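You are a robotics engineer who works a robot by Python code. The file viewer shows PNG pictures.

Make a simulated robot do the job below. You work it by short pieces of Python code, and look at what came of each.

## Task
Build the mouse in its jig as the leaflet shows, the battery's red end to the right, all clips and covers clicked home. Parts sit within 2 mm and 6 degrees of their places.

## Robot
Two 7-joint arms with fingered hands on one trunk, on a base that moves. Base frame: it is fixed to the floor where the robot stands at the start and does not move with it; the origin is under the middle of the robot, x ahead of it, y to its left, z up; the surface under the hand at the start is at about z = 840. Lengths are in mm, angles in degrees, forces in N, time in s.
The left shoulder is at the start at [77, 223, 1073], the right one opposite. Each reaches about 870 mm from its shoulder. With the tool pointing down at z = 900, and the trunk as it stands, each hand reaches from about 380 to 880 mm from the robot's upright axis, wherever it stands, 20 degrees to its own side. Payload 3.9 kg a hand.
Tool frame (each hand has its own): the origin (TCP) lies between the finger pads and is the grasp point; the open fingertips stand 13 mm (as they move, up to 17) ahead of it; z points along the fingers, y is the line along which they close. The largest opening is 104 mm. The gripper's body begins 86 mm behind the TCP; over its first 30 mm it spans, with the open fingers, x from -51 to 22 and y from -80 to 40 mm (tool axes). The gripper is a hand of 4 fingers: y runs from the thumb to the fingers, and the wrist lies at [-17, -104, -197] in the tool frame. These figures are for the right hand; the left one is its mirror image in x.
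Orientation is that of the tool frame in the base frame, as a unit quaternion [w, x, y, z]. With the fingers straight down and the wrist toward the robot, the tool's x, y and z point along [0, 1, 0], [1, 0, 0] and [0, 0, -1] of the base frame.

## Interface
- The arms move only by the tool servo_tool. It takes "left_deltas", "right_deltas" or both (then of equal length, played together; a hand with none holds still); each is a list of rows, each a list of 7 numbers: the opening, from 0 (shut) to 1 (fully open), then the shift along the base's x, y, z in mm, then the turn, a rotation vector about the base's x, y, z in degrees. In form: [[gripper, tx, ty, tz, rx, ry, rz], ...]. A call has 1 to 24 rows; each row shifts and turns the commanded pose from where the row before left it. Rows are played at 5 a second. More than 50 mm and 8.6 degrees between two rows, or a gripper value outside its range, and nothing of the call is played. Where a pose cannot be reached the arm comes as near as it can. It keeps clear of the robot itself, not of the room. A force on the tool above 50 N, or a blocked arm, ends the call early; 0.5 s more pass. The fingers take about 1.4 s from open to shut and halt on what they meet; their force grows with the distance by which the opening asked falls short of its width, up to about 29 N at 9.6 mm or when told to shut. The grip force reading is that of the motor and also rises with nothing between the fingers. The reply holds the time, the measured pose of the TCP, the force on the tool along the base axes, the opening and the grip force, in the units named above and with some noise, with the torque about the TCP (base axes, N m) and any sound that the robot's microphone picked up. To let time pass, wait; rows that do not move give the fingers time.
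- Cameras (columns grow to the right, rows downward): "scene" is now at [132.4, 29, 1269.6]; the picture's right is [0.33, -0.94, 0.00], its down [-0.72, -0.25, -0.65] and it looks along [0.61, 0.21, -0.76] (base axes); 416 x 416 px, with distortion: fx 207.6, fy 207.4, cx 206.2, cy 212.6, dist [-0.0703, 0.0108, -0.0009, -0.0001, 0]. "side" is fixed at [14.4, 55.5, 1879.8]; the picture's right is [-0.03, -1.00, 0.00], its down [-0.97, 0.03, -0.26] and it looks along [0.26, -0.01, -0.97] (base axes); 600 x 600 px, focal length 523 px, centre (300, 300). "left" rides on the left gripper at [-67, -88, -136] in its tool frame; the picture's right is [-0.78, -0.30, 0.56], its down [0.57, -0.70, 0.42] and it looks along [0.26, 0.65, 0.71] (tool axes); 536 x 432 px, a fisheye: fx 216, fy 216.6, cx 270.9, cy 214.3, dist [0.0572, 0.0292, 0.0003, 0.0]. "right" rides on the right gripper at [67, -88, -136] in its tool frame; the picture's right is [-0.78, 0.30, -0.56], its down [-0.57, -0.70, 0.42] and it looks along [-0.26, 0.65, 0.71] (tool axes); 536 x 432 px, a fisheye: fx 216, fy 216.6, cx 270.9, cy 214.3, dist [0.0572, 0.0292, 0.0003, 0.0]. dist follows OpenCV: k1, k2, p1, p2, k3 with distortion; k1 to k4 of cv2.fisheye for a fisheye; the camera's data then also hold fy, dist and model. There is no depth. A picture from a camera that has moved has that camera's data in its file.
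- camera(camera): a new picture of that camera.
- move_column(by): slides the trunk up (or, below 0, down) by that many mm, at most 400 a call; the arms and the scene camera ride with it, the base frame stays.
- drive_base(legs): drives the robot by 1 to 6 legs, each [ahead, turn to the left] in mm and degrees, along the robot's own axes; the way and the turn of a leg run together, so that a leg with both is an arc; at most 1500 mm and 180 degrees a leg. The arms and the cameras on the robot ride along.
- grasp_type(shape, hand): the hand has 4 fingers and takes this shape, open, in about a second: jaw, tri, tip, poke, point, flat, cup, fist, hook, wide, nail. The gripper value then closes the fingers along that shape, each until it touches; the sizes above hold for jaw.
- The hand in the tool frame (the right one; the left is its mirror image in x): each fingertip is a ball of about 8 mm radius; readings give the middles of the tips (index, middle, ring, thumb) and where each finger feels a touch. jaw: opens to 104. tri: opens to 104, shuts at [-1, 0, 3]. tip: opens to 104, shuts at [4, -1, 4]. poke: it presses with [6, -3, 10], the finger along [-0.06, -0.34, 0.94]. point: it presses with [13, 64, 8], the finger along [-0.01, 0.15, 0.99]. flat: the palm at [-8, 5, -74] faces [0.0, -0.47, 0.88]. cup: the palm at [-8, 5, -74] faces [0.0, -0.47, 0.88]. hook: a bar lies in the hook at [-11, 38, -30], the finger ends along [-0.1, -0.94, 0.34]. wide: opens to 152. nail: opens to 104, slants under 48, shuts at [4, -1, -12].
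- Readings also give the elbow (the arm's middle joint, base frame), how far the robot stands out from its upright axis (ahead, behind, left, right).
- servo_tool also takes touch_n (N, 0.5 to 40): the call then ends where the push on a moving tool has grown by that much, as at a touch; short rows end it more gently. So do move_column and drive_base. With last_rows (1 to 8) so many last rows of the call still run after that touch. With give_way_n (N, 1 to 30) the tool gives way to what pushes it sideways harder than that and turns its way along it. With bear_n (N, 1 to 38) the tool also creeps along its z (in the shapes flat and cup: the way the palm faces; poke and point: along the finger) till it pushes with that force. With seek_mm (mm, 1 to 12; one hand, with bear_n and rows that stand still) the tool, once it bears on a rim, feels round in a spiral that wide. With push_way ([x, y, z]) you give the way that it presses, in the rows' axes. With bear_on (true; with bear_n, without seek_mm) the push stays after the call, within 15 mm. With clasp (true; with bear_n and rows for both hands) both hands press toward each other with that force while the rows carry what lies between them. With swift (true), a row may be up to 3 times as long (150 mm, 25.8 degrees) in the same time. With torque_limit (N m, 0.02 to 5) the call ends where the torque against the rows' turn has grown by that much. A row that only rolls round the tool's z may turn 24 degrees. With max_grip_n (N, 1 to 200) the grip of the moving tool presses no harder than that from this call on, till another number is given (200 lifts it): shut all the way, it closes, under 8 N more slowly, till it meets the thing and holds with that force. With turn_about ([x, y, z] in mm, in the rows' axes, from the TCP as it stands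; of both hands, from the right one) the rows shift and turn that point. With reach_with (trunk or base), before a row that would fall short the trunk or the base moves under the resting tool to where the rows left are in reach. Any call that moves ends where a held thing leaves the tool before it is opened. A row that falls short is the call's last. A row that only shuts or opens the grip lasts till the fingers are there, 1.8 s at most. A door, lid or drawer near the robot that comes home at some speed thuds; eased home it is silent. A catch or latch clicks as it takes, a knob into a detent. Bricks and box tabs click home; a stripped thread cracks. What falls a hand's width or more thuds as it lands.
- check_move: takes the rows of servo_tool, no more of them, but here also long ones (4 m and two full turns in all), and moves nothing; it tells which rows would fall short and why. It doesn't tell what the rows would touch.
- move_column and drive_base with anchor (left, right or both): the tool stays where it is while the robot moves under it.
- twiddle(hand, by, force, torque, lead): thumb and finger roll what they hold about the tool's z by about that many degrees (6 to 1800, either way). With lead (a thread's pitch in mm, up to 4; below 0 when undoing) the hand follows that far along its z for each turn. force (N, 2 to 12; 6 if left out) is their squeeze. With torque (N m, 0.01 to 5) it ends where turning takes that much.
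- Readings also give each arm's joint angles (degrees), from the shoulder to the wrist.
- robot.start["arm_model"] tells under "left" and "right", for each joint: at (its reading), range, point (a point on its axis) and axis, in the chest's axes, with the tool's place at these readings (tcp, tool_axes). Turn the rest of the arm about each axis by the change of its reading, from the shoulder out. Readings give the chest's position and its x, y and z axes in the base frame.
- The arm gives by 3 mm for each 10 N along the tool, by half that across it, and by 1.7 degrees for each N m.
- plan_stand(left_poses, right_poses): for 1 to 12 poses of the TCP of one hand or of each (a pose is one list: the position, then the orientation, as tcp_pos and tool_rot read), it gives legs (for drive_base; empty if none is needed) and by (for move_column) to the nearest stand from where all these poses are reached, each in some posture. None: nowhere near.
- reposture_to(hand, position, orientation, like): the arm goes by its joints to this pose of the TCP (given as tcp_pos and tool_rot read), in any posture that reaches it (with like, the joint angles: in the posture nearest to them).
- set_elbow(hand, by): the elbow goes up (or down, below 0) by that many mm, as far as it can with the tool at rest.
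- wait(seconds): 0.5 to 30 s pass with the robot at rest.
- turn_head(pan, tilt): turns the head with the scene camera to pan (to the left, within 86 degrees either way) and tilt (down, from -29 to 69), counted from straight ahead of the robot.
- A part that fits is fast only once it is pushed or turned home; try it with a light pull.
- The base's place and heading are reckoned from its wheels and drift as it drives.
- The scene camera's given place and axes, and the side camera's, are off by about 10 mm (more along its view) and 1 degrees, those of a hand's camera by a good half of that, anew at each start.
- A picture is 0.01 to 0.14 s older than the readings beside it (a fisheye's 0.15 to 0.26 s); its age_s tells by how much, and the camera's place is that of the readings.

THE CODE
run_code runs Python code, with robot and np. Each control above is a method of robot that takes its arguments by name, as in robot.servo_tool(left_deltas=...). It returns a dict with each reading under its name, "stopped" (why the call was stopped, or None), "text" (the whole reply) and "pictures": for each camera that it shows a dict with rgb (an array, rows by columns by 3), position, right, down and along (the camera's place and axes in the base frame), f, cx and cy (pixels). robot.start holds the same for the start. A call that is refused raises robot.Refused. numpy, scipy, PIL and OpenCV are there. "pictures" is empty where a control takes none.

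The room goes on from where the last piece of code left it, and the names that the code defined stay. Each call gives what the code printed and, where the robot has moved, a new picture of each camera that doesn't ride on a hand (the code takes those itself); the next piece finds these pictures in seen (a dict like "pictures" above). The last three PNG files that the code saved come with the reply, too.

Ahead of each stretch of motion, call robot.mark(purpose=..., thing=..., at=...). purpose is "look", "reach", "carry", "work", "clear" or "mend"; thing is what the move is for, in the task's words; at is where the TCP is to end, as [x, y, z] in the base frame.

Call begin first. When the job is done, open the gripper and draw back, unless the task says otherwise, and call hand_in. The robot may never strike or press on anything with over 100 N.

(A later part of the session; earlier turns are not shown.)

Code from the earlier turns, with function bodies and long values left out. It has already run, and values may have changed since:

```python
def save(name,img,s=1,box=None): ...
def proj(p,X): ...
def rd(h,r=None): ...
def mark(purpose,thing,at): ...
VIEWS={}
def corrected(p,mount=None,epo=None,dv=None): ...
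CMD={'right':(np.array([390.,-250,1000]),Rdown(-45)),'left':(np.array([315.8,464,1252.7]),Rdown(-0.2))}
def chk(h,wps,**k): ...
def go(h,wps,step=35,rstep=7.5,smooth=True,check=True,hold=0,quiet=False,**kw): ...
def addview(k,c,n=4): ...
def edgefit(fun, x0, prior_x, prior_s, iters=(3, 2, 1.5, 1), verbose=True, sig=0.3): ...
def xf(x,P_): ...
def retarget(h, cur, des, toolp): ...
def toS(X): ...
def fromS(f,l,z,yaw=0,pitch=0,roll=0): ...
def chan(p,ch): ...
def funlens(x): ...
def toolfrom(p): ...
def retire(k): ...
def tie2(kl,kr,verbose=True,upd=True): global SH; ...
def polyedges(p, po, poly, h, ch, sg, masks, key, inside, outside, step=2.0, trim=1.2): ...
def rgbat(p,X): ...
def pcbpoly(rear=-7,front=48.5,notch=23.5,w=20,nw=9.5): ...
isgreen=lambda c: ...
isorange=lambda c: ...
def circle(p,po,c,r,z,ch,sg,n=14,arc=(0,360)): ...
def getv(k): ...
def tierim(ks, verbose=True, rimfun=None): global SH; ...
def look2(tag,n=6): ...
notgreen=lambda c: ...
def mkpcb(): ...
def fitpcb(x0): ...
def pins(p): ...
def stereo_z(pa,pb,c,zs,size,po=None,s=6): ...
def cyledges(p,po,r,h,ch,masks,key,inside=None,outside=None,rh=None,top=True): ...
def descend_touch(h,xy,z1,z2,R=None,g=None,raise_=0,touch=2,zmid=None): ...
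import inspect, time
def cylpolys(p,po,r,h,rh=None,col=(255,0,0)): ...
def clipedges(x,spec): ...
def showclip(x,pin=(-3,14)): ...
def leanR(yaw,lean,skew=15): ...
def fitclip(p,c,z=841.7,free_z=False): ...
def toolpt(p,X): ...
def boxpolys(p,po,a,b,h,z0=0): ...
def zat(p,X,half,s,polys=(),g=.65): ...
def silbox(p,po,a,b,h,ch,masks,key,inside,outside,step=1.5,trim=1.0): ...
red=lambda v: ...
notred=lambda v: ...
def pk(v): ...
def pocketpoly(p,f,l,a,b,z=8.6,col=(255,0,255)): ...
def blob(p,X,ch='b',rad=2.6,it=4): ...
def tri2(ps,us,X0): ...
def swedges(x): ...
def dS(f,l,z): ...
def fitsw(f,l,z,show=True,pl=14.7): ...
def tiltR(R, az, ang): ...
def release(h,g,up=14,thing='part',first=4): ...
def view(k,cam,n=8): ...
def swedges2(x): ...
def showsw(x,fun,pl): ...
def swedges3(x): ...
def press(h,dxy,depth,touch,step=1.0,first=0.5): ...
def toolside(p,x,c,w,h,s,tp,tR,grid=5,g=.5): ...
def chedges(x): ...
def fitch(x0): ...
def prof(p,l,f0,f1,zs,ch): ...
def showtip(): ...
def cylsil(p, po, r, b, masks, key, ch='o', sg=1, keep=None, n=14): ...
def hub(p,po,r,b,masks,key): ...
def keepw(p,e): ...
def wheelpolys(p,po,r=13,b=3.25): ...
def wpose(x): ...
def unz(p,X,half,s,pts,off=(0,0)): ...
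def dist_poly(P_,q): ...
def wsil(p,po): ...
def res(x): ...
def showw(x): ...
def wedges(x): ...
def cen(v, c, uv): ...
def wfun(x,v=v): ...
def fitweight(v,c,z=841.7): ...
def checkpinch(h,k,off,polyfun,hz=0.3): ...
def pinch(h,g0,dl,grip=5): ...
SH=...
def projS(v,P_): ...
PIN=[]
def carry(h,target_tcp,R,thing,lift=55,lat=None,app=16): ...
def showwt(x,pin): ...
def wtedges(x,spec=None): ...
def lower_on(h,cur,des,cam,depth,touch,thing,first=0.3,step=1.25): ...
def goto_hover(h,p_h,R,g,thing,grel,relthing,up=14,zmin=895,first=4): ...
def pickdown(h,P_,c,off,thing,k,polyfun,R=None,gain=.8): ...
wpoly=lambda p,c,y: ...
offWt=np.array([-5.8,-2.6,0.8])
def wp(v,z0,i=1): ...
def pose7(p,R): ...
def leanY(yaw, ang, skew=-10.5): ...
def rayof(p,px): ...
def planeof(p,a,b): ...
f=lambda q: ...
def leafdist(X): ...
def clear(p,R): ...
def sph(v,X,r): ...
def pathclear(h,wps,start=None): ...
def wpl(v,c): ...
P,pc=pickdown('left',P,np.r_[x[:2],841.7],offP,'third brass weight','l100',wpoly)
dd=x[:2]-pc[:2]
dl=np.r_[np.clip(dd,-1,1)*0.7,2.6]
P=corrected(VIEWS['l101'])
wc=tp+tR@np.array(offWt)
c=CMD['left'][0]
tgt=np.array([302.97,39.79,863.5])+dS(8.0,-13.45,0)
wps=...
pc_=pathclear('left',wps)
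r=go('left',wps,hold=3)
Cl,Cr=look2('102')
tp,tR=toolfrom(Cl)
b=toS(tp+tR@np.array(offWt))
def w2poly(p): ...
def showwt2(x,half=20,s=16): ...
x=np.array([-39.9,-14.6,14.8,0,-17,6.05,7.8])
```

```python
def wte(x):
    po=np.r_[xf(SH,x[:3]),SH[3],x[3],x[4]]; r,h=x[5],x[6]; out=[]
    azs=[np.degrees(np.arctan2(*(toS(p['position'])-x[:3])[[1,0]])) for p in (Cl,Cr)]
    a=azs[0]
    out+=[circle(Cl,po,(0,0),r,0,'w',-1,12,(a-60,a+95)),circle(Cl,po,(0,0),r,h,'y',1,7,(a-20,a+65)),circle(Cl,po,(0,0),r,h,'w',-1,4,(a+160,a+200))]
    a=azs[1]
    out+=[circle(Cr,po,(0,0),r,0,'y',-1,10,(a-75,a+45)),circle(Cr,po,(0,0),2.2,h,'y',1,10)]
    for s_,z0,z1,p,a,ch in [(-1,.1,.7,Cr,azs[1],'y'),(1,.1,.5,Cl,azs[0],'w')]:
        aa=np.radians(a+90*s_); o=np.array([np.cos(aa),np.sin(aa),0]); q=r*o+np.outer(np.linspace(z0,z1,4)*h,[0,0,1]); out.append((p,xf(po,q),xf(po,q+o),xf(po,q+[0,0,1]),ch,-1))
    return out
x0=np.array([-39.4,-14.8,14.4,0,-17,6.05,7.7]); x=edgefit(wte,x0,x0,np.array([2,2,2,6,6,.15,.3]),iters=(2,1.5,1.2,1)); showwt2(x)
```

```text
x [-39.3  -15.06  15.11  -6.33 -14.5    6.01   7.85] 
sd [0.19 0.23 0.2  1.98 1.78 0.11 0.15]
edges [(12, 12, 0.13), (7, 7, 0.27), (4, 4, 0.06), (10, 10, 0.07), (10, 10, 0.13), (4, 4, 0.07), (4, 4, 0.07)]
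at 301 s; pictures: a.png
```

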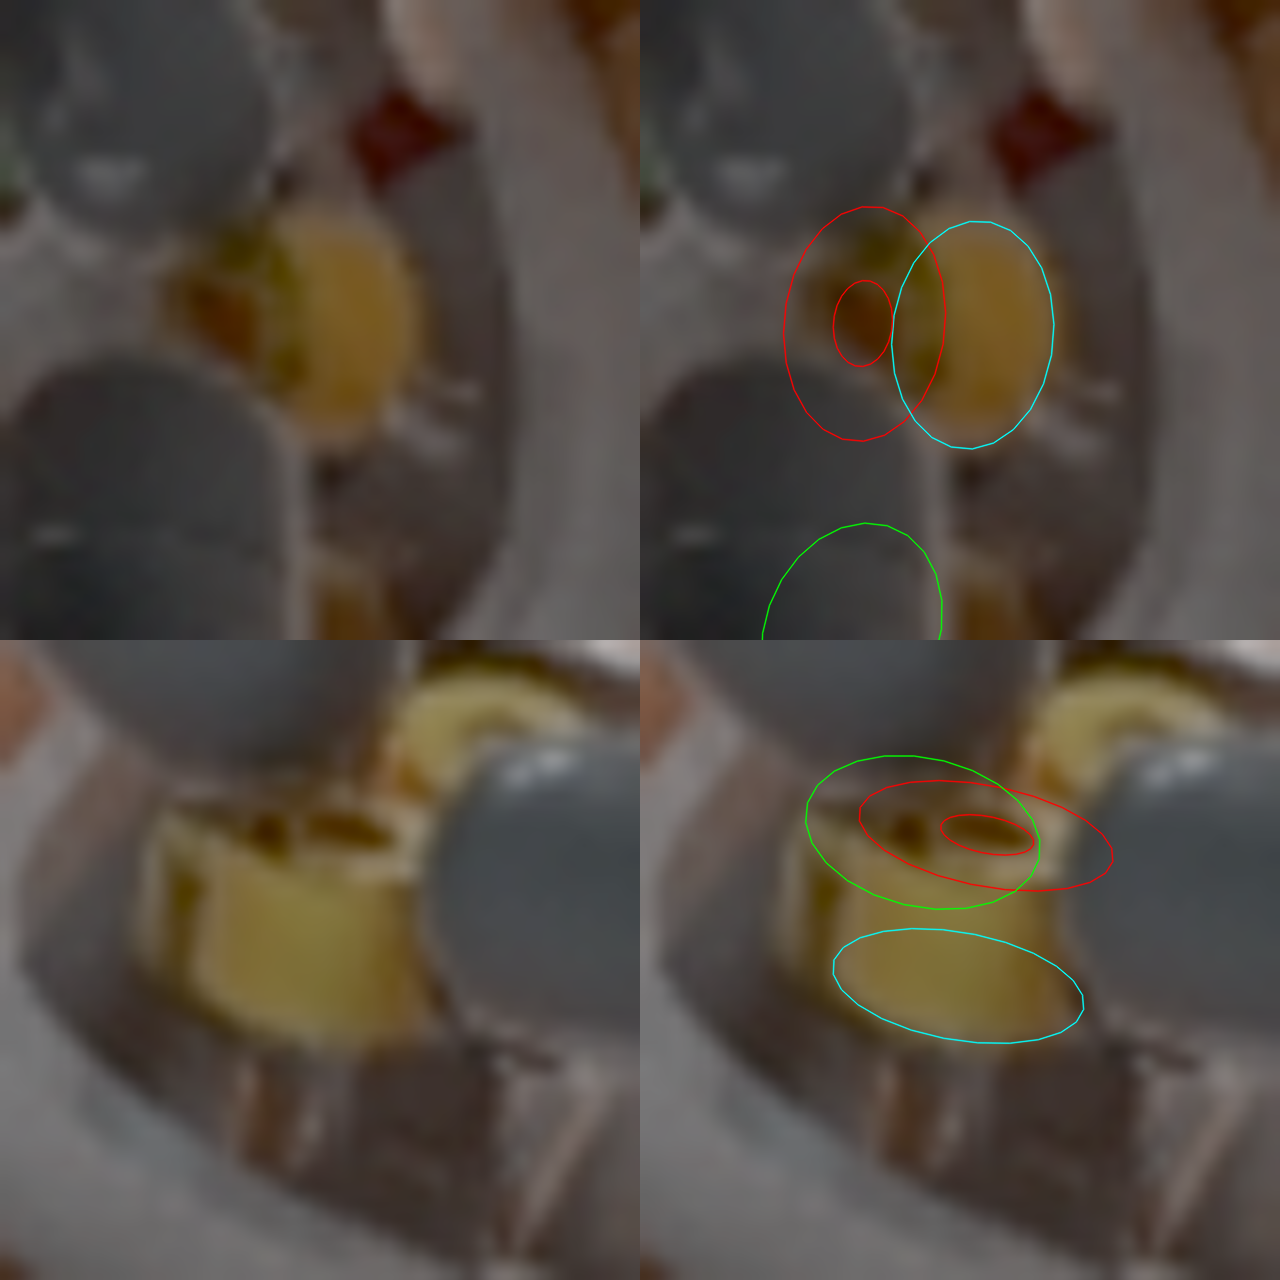

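```python
cur=np.r_[xf(SH,x[:3]),SH[3],x[3],x[4]]; des=fromS(PIN[2][0],PIN[2][1],13.2,0,-1.5,0)
tp,tR=toolfrom(Cl); p1,R1=retarget('left',cur,des,tp); print(np.round(p1-CMD['left'][0],2))
mark('carry','third brass weight',p1); r=go('left',[(p1,R1,None,3)],rstep=4,hold=3)
time.sleep(.2); Cl,Cr=look2('103')
x0=np.array([-40.2,-13.6,13.2,-1.5,0,6.03,7.8]); x=edgefit(wte,x0,x0,np.array([2,2,2,4,4,.1,.15]),iters=(2.5,1.5,1.2,1)); showwt2(x)
```

```text
[-1.03  1.41 -0.3 ]
left t=302.5 p=[307.4  31.2 862.3] cam-p=[307.6  29.7 863.2] yaw 1.5 tilt [-4.7  14.45] F=[-0.3  0.1 -0.5] M=[ 0.01 -0.03  0.03] w=6.5 gf=4.9 q [ 102   14 -103  109   66  -84  117] elb [ 256  307 1228] chest z 1165.6
  >> left_mean force: [0.12, -0.48, 0.29]
  >> left_touch: [[-7.0, 2.6, -6.1], -, -, [-5.3, -7.9, -5.1]]
  >> right_mean force: [-0.08, -0.01, -0.01]
  >> left joints allow a turn about the tool's z of: [160.0, -70.0]
   cmd [310.2  27.9 863.2] out [289.0, 550.0]
l103 dv [ 0.02  1.7   0.07  0.09 -0.08 -0.04] 43 ['batt', 'sNR']
r103 dv [ 0.18  0.41  1.36 -0.15  0.1  -0.09] 30 ['sFR', 'sNR', 'tNR']
tie [[-0.43, -0.26, 0.51], [0.31, 0.15, -0.27]] [12, 21, 53, 42, 39, 103] shell [ 0.29  1.09  0.84 -0.2 ]
x [-40.22 -12.57  13.22  -1.99  -2.14   6.     7.8 ] 
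sd [0.18 0.24 0.23 1.8  1.73 0.09 0.13]
edges [(12, 12, 0.02), (7, 7, 0.25), (4, 4, 0.43), (10, 10, 0.07), (10, 10, 0.19), (4, 4, 0.16), (4, 4, 0.02)]
at 303 s; pictures: scene, side, a.png
```

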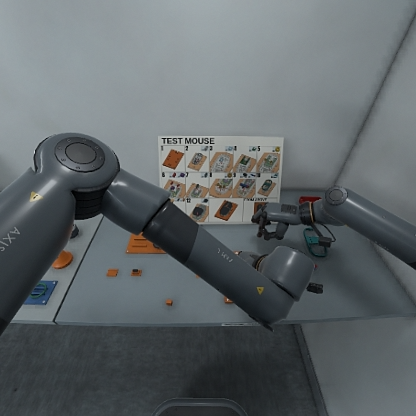

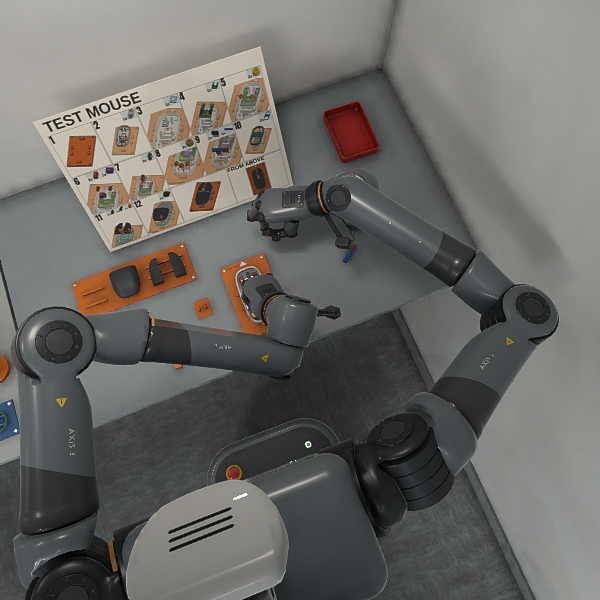

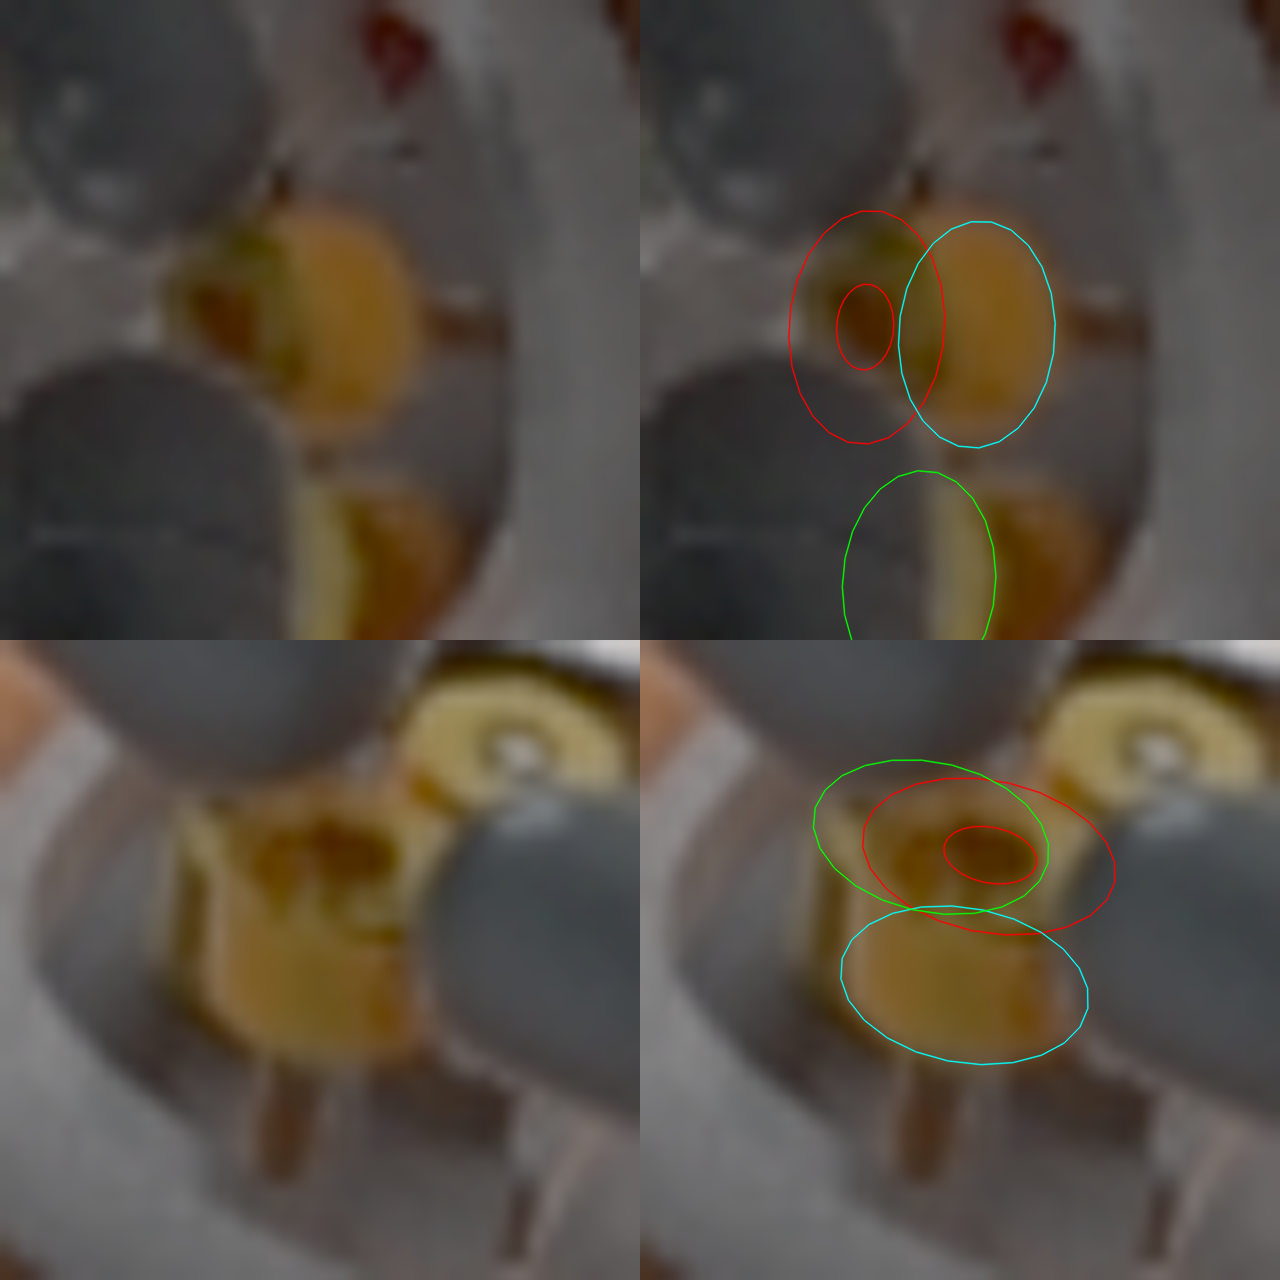

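```python
def pinlines(p,pin,r=1.9):
    az=np.arctan2(*(toS(p['position'])-[*pin[:2],6])[[1,0]]); o=np.array([-np.sin(az),np.cos(az),0]); out=[]
    for s_ in (-1,0,1): out.append((proj(p,xf(SH,np.array([[*pin[:2],2],[*pin[:2],22]])+s_*r*o)),(0,255,0) if s_ else (255,0,255)))
    return out
po=np.r_[xf(SH,x[:3]),SH[3],x[3],x[4]]; pc_=po.copy(); pc_[:3]=xf(po,[0,0,x[6]/2])
save('a.png',np.vstack([np.hstack([zat(p,po[:3],16,20,g=.5),zat(p,po[:3],16,20,cylpolys(p,pc_,x[5],x[6],2.2)+pinlines(p,PIN[2]),g=.5)]) for p in (Cl,Cr)]))
tp2,tR2=toolfrom(Cl); print('bottom by first fit + tool',toS(tp2+tR2@tR.T@(cur[:3]-tp)))
```

```text
bottom by first fit + tool [-40.46 -12.76  13.79]
at 303 s; pictures: a.png
```

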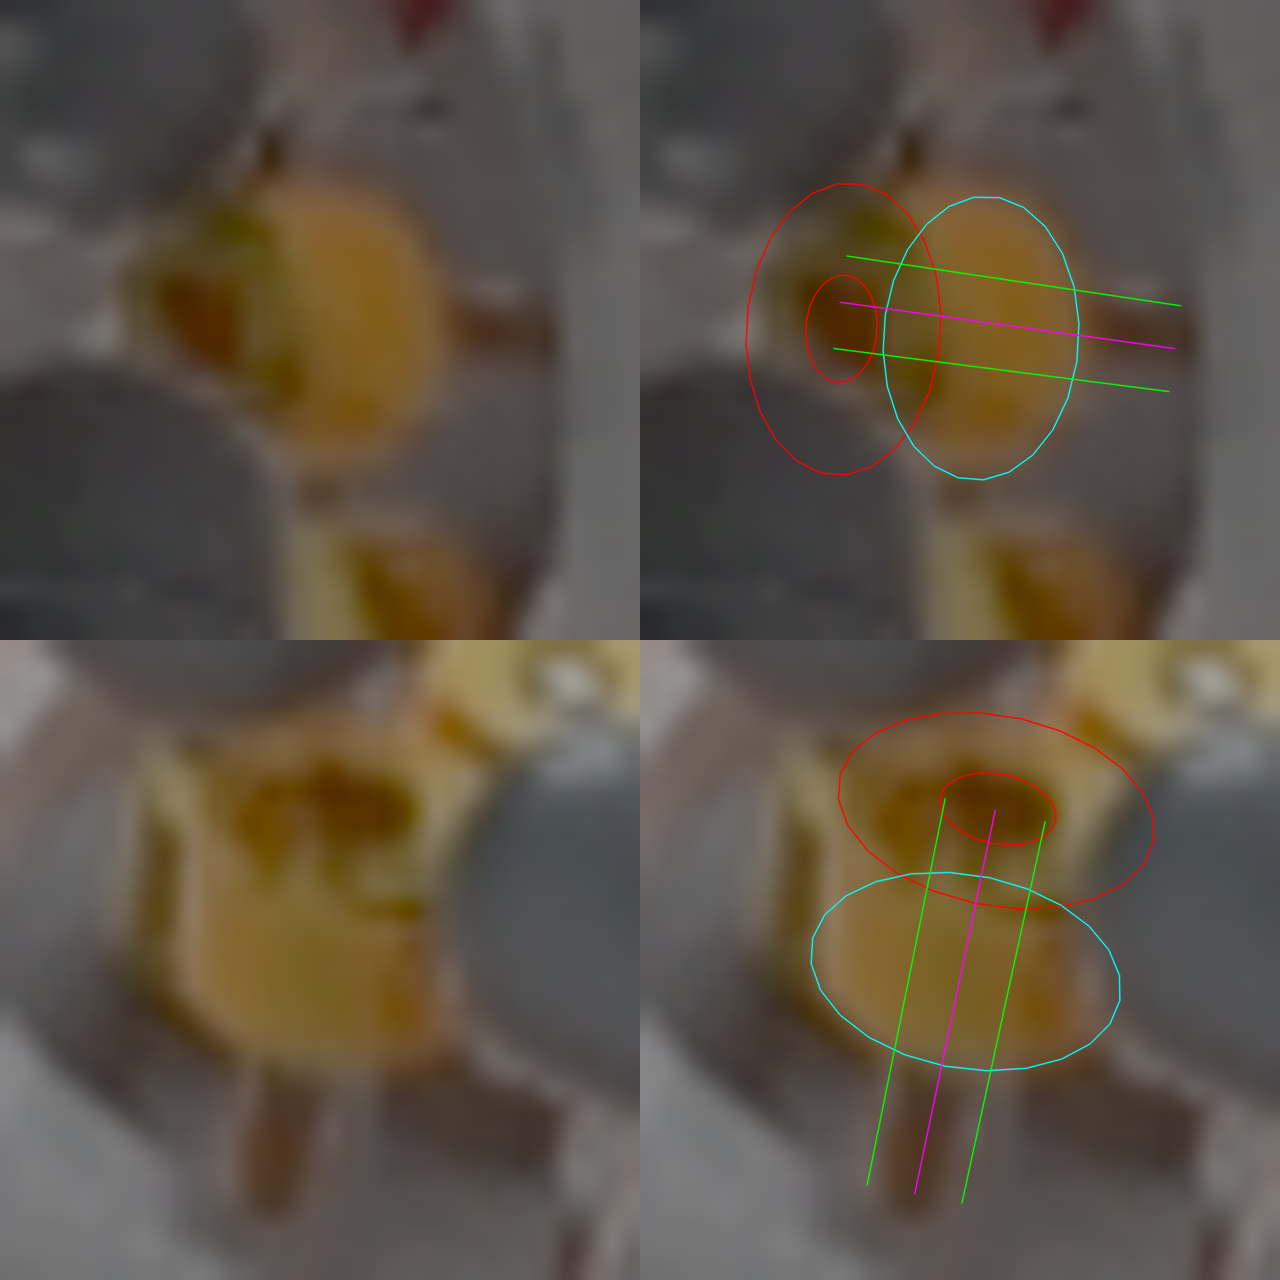

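```python
r=lower_on('left',fromS(-40.3,-12.55,13.3),fromS(-40.25,-13.8,12.9),Cl,12,2.5,'third brass weight')
time.sleep(.2); Cl,Cr=look2('104')
z=13.3+(rd('left')[0][2]-862.3); print(z)
x=np.array([-40.2,-13.6,z,-1.5,-1,6.03,7.8]); showwt2(x)
```

```text
shift [ 0.07 -1.25 -0.4 ]
left t=304.3 p=[308.7  29.5 858.1] cam-p=[308.1  29.  860.5] yaw 1.5 tilt [-4.56 14.45] F=[-0.6  0.2 -0.3] M=[-0.02  0.02  0.  ] w=6.5 gf=5.4 q [ 101   14 -103  108   66  -84  117] elb [ 254  305 1224] chest z 1165.5
  >> left_touch: [[-7.3, 2.6, -6.2], -, -, [-4.5, -8.9, -5.3]]
  >> left joints allow a turn about the tool's z of: [160.0, -70.0]
  >> stopped in row 7 (left hand): the force on the tool changed by as much as was asked; the commanded pose now lies on the row's line, as far along as the tool got
  STOPPED: stopped in row 7 (left hand): the force on the tool changed by as much as was asked; the commanded pose now lies on the row's line, as far along as the tool got
   cmd [308.7  29.5 858.1] out [290.0, 550.0]
sank -4.2
l104 dv [ 0.26  0.64 -1.07  0.05 -0.04 -0.07] 42 ['batt', 'sNR']
r104 dv [ 0.15  0.15  1.1  -0.13  0.1  -0.11] 30 ['sFR', 'sNR', 'tNR']
tie [[-0.14, -0.03, -0.03], [-0.32, -0.18, -0.02]] [10, 22, 35, 38, 32, 88] shell [ 0.52  1.19  0.84 -0.05]
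9.100000000000069
at 304 s; pictures: scene, side, a.png
```

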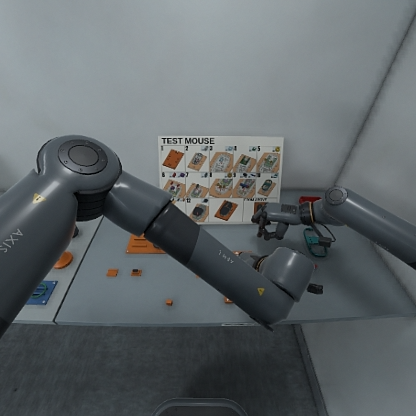

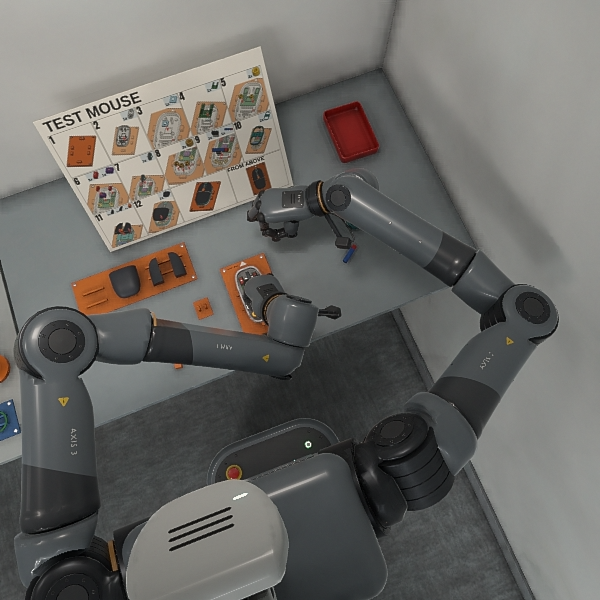

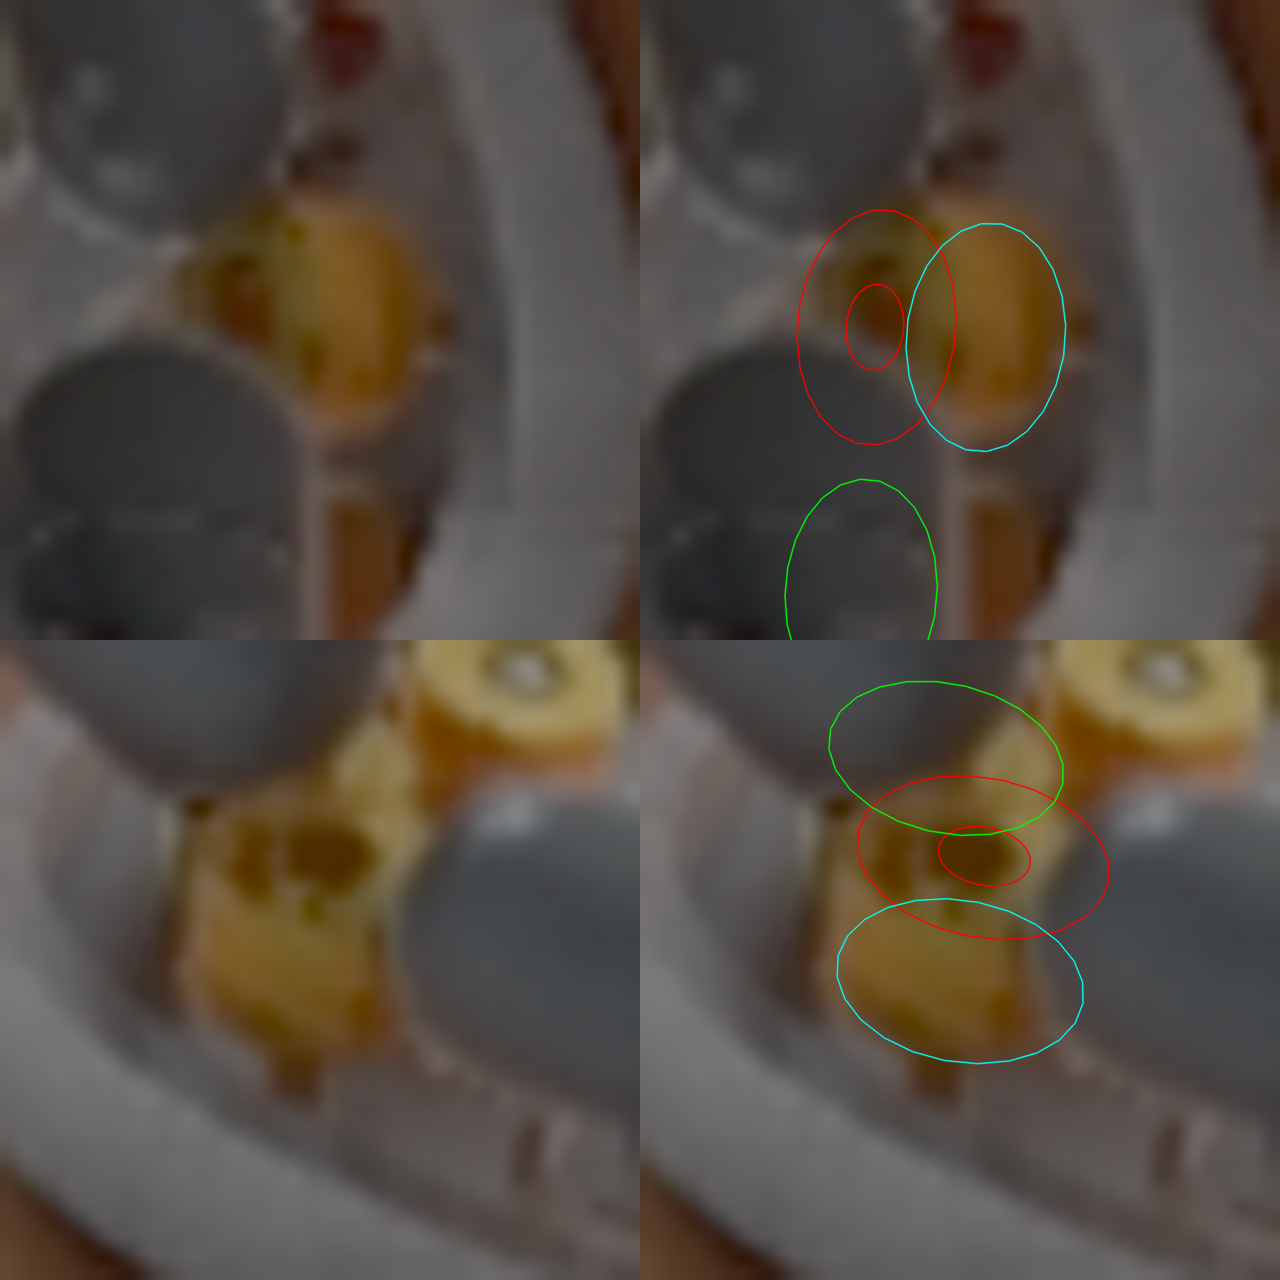

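```python
x0=np.array([-40.4,-14.5,9.8,-2,-2,6.03,7.8]); x=edgefit(wte,x0,x0,np.array([2,2,1,3,3,.1,.1]),iters=(2,1.5,1.2,1))
po=np.r_[xf(SH,x[:3]),SH[3],x[3],x[4]]; pc_=po.copy(); pc_[:3]=xf(po,[0,0,x[6]/2])
save('a.png',np.vstack([np.hstack([zat(p,po[:3],16,20,g=.45),zat(p,po[:3],16,20,cylpolys(p,pc_,x[5],x[6],2.2)+pinlines(p,PIN[2]),g=.45)]) for p in (Cl,Cr)]))
tp2,tR2=toolfrom(Cl); print('bottom by first fit + tool',toS(tp2+tR2@tR.T@(cur[:3]-tp)))
save('b.png',zat(Cr,fromS(-20,-13,14)[:3],45,12))
```

```text
x [-40.51 -15.09  10.18  -0.78  -1.47   6.01   7.79] 
sd [0.17 0.23 0.22 1.72 1.46 0.08 0.09]
edges [(12, 12, 0.15), (7, 7, 0.23), (4, 4, 0.16), (6, 10, 0.56), (10, 10, 0.13), (4, 4, 0.06), (4, 4, 0.01)]
bottom by first fit + tool [-39.6  -14.4    9.27]
at 304 s; pictures: a.png, b.png
```

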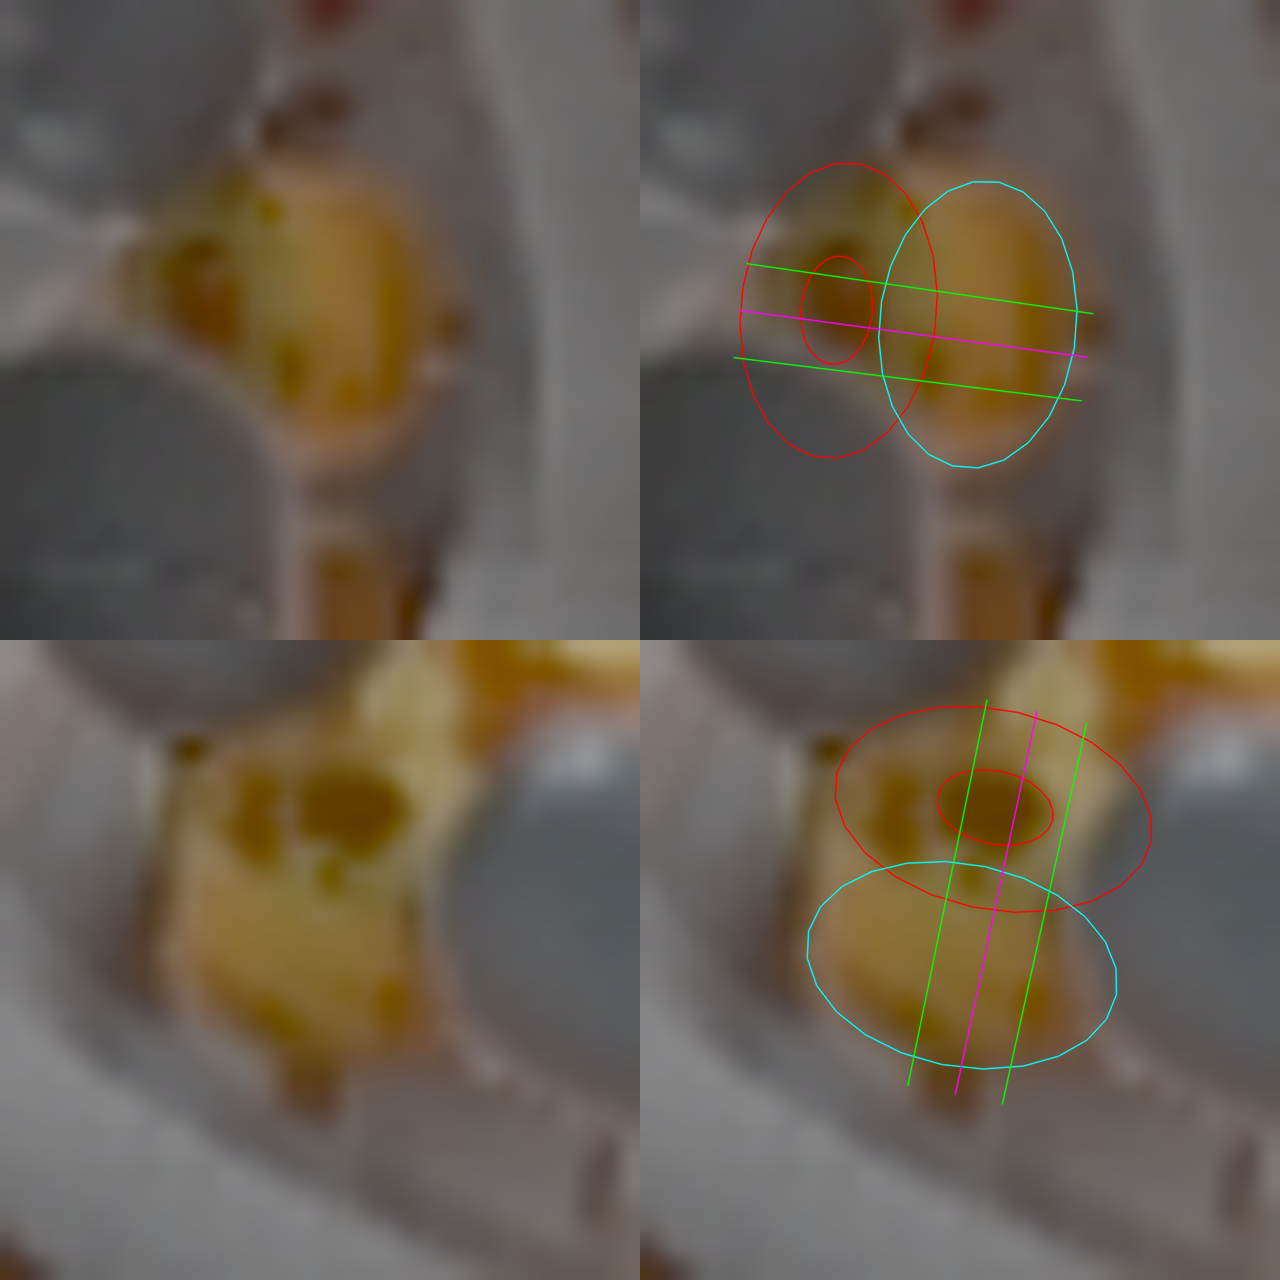

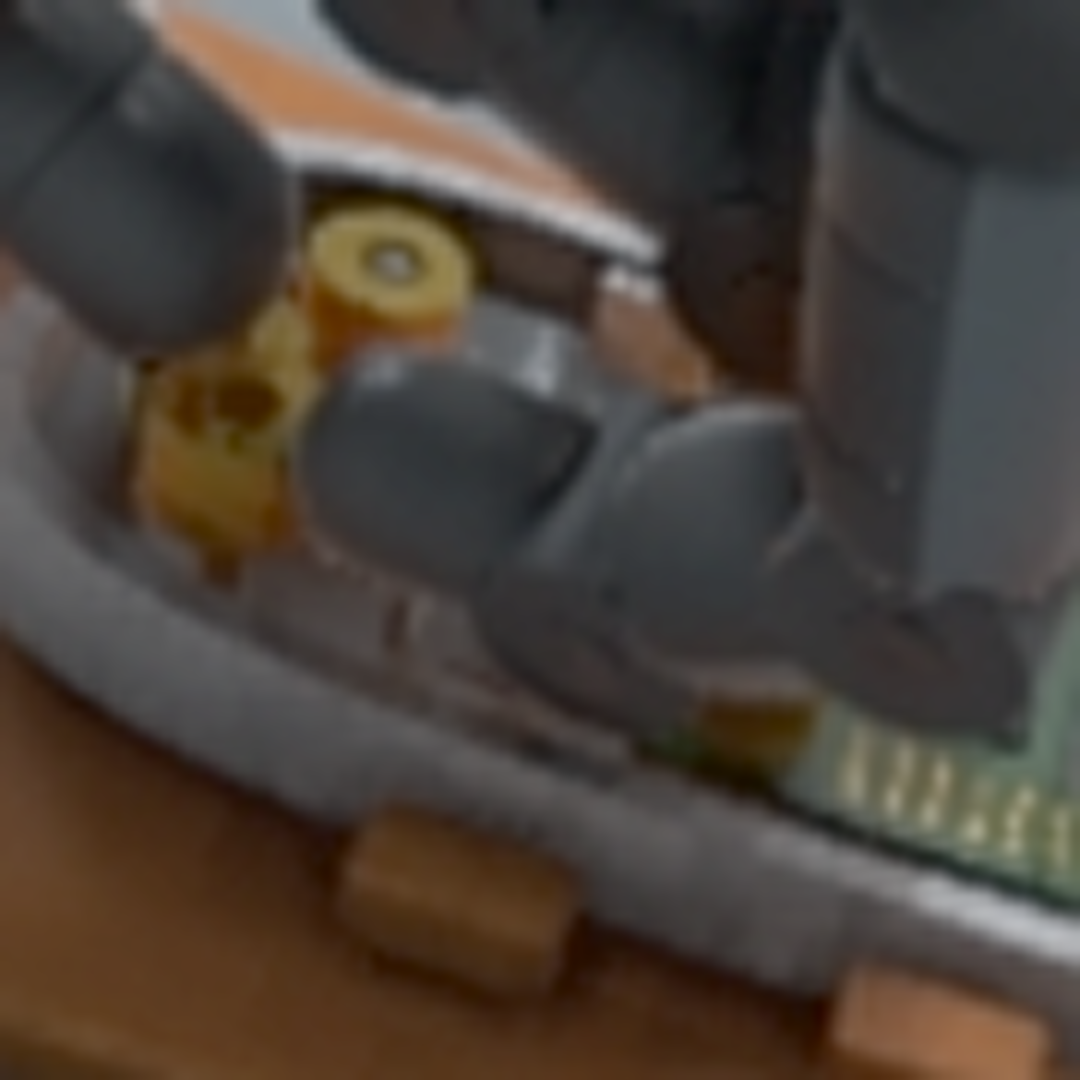

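```python
mark('carry','third brass weight',CMD['left'][0]-[0,0,4])
r=press('left',(0.7,0.2),8,2.5,step=1.0,first=0.1)
time.sleep(.2); Cl,Cr=look2('105')
tp2,tR2=toolfrom(Cl); b=toS(tp2+tR2@tR.T@(cur[:3]-tp)); print('bottom by first fit + tool',b)
x=np.array([-40.2,-13.8,b[2]+.3,-1.5,-1,6.03,7.8])
po=np.r_[xf(SH,x[:3]),SH[3],x[3],x[4]]; pc_=po.copy(); pc_[:3]=xf(po,[0,0,x[6]/2])
save('a.png',np.vstack([np.hstack([zat(p,po[:3],16,20,g=.45),zat(p,po[:3],16,20,cylpolys(p,pc_,x[5],x[6],2.2)+pinlines(p,PIN[2]),g=.45)]) for p in (Cl,Cr)]))
save('b.png',zat(Cr,fromS(-20,-13,14)[:3],45,12))
```

```text
left t=305.5 p=[307.6  29.  859. ] cam-p=[308.1  28.4 859.5] yaw 1.5 tilt [-4.58 14.49] F=[-0.4  0.1  0.5] M=[-0.02  0.01 -0.01] w=6.0 gf=5.2 q [ 101   14 -103  108   65  -84  117] elb [ 253  306 1220] chest z 1165.5
  >> left_touch: [[-7.9, 2.2, -6.1], -, -, [-5.2, -8.9, -5.4]]
  >> left joints allow a turn about the tool's z of: [160.0, -70.0]
  >> stopped in row 3 (left hand): the force on the tool changed by as much as was asked; the commanded pose now lies on the row's line, as far along as the tool got
  STOPPED: stopped in row 3 (left hand): the force on the tool changed by as much as was asked; the commanded pose now lies on the row's line, as far along as the tool got
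   cmd [307.6  29.  859. ] out [290.0, 550.0]
sank 0.9
l105 dv [ 0.74  0.66 -0.2   0.04 -0.07 -0.08] 41 ['batt', 'sNR']
r105 dv [ 0.13  0.11  1.05 -0.13  0.1  -0.12] 30 ['sFR', 'sNR', 'tNR']
tie [[0.0, 0.24, -0.05], [-0.19, 0.12, -0.01]] [9, 21, 33, 41, 32, 87] shell [0.61 1.   0.84 0.33]
bottom by first fit + tool [-39.21 -14.59   9.05]
at 306 s; pictures: scene, side, a.png, b.png
```

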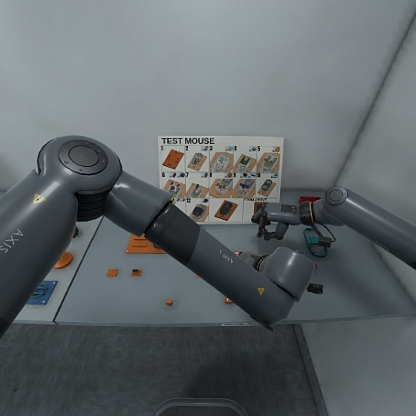

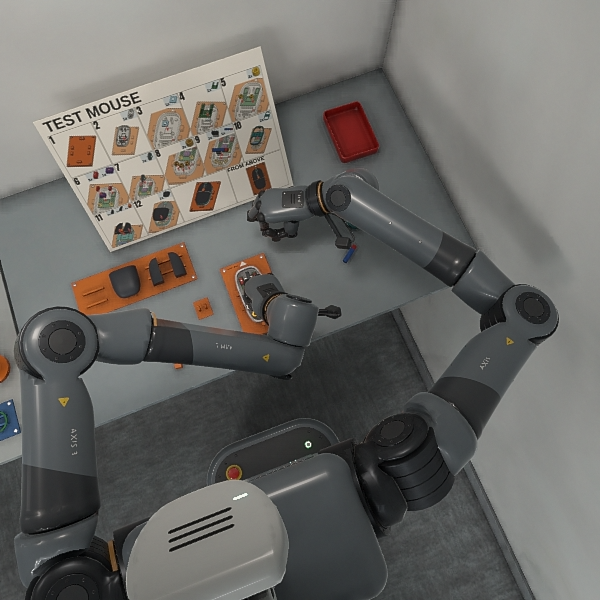

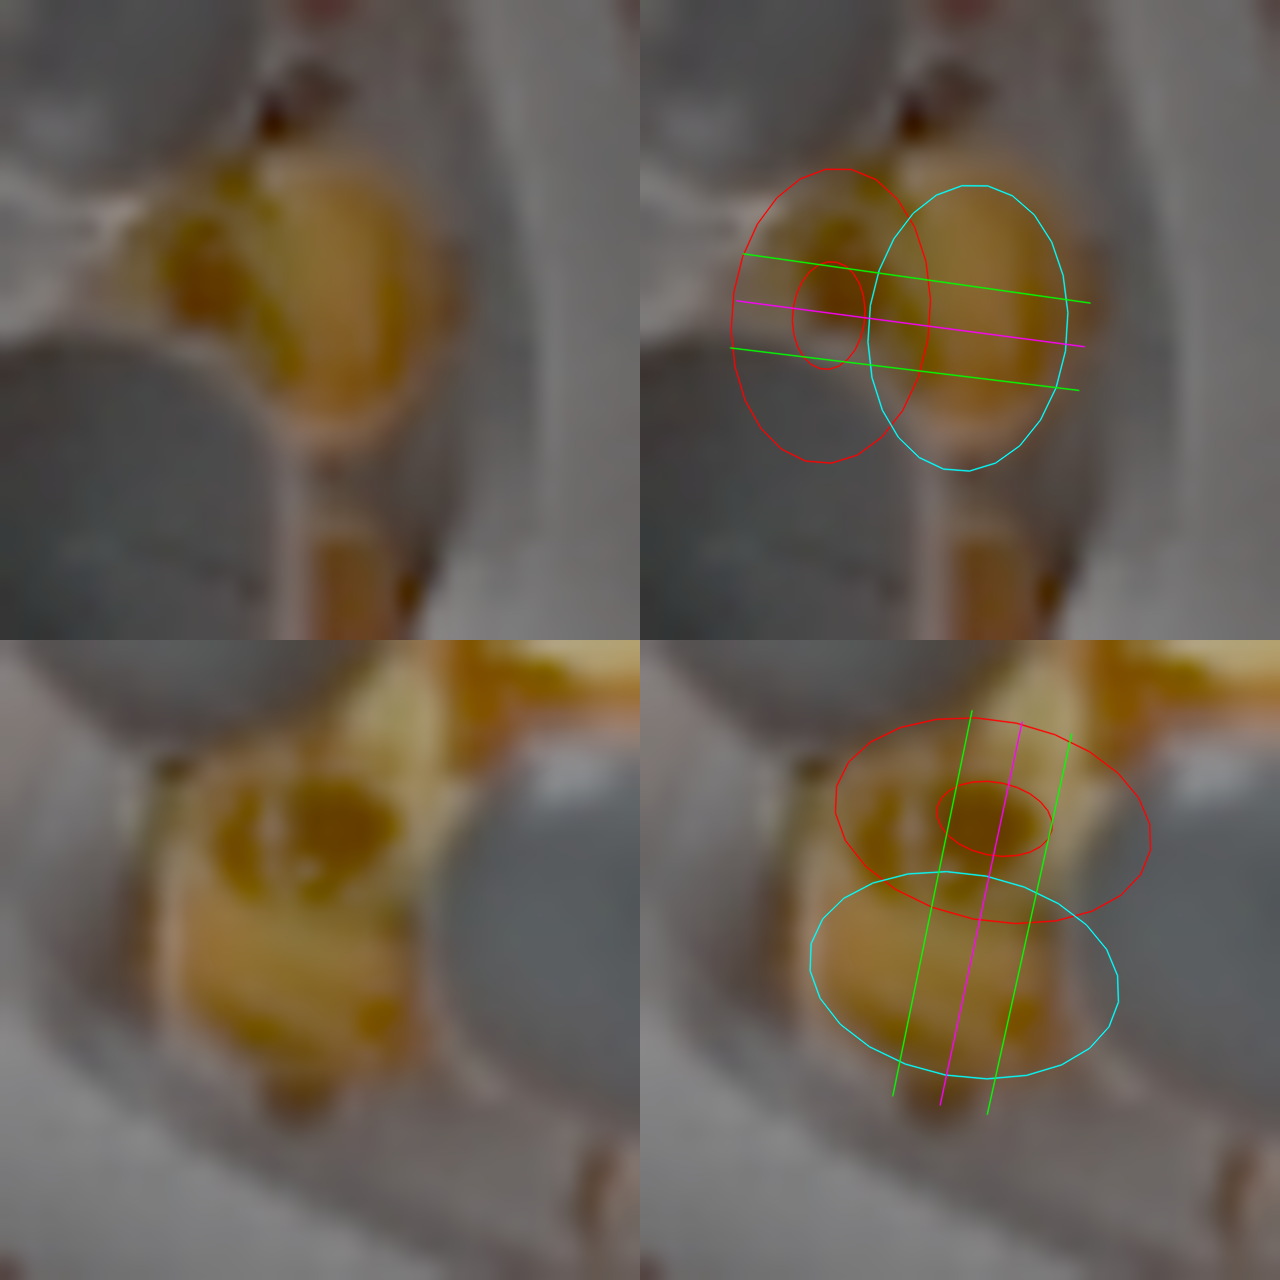

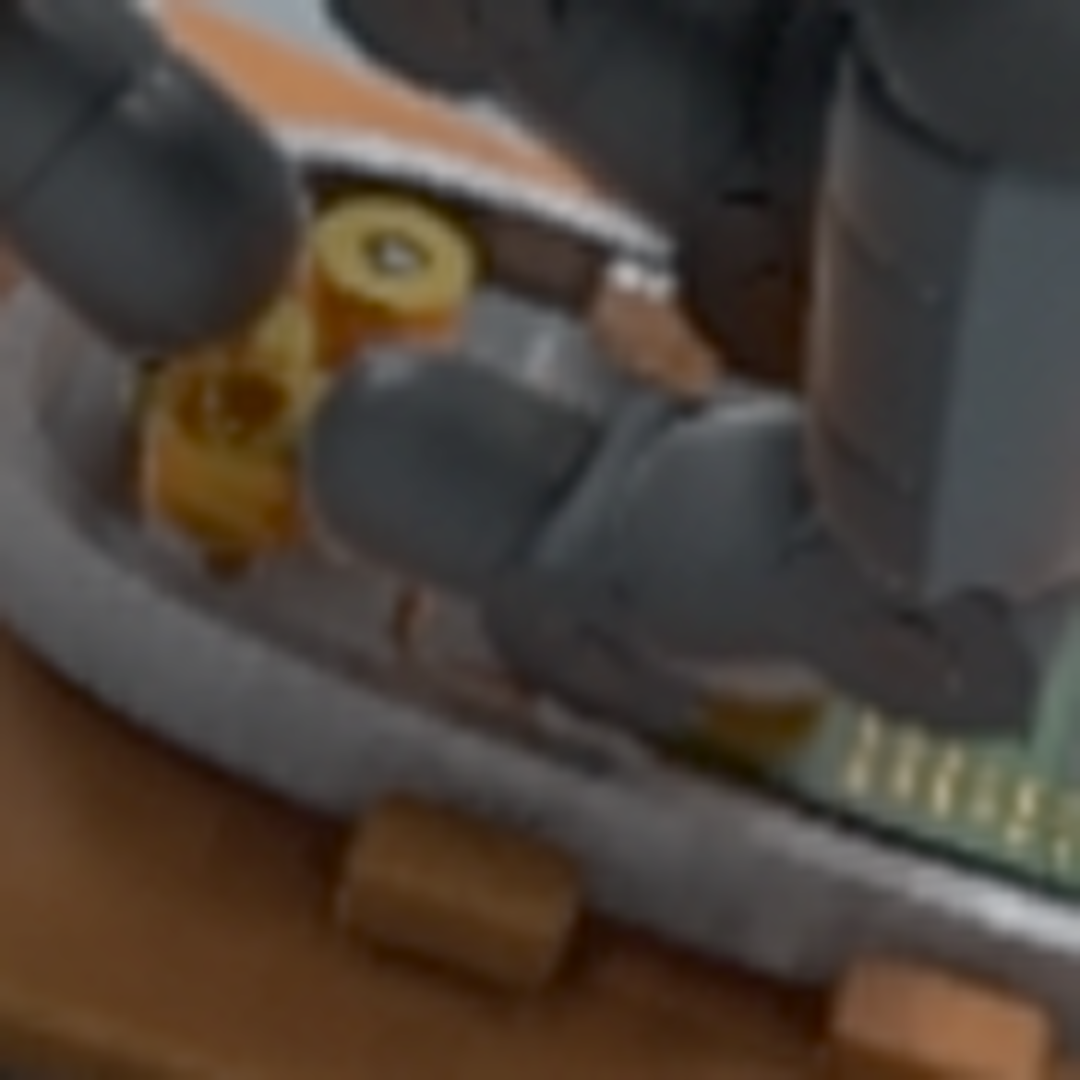

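```python
c=CMD['left'][0]; mark('mend','third brass weight',c+dS(-0.2,1.3,2.2))
r=go('left',[(c+dS(0,0.3,2.2),None,None,3),(c+dS(-0.2,1.3,2.2),None,None,3)],smooth=False,hold=3)
time.sleep(.2); Cl,Cr=look2('106')
tp2,tR2=toolfrom(Cl); b=toS(tp2+tR2@tR.T@(cur[:3]-tp)); print('bottom by first fit + tool',b)
x0=np.array([-40.2,-13.8,b[2]+.3,-1.5,1,6.03,7.8]); x=edgefit(wte,x0,x0,np.array([2,2,1,3,4,.1,.1]),iters=(2,1.5,1.2,1))
po=np.r_[xf(SH,x[:3]),SH[3],x[3],x[4]]; pc_=po.copy(); pc_[:3]=xf(po,[0,0,x[6]/2])
save('a.png',np.vstack([np.hstack([zat(p,po[:3],16,20,g=.45),zat(p,po[:3],16,20,cylpolys(p,pc_,x[5],x[6],2.2)+pinlines(p,PIN[2])+w2poly(p)[:2],g=.45)]) for p in (Cl,Cr)]))
```

```text
left t=306.6 p=[308.8  30.7 861.2] cam-p=[309.8  30.7 862.4] yaw 1.5 tilt [-4.6  14.39] F=[-0.6  0.7 -1.3] M=[ 0.03 -0.02  0.02] w=5.9 gf=4.8 q [ 101   14 -103  109   65  -84  117] elb [ 254  307 1223] chest z 1165.6
  >> left_mean force: [0.07, 0.13, 0.17]
  >> left_touch: [[-7.1, 3.0, -5.7], -, -, [-4.6, -8.3, -5.8]]
  >> right_mean force: [-0.14, 0.14, -0.22]
  >> left joints allow a turn about the tool's z of: [160.0, -70.0]
   cmd [310.7  28.1 861.2] out [289.0, 550.0]
l106 dv [-0.16  0.76 -0.86  0.1  -0.04 -0.09] 42 ['batt', 'sNR']
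r106 dv [ 0.08  0.1   1.16 -0.13  0.1  -0.11] 30 ['sFR', 'sNR', 'tNR']
tie [[-0.12, -0.11, -0.21], [-0.07, -0.04, -0.23]] [10, 20, 33, 40, 34, 94] shell [0.71 1.08 0.84 0.24]
bottom by first fit + tool [-38.57 -12.31  11.25]
x [-38.82 -13.2   11.77   0.67   0.65   6.01   7.77] 
sd [0.17 0.23 0.21 1.61 1.49 0.08 0.09]
edges [(12, 12, 0.13), (7, 7, 0.11), (4, 4, 0.32), (10, 10, 0.07), (10, 10, 0.12), (4, 4, 0.17), (4, 4, 0.11)]
at 307 s; pictures: scene, side, a.png
```

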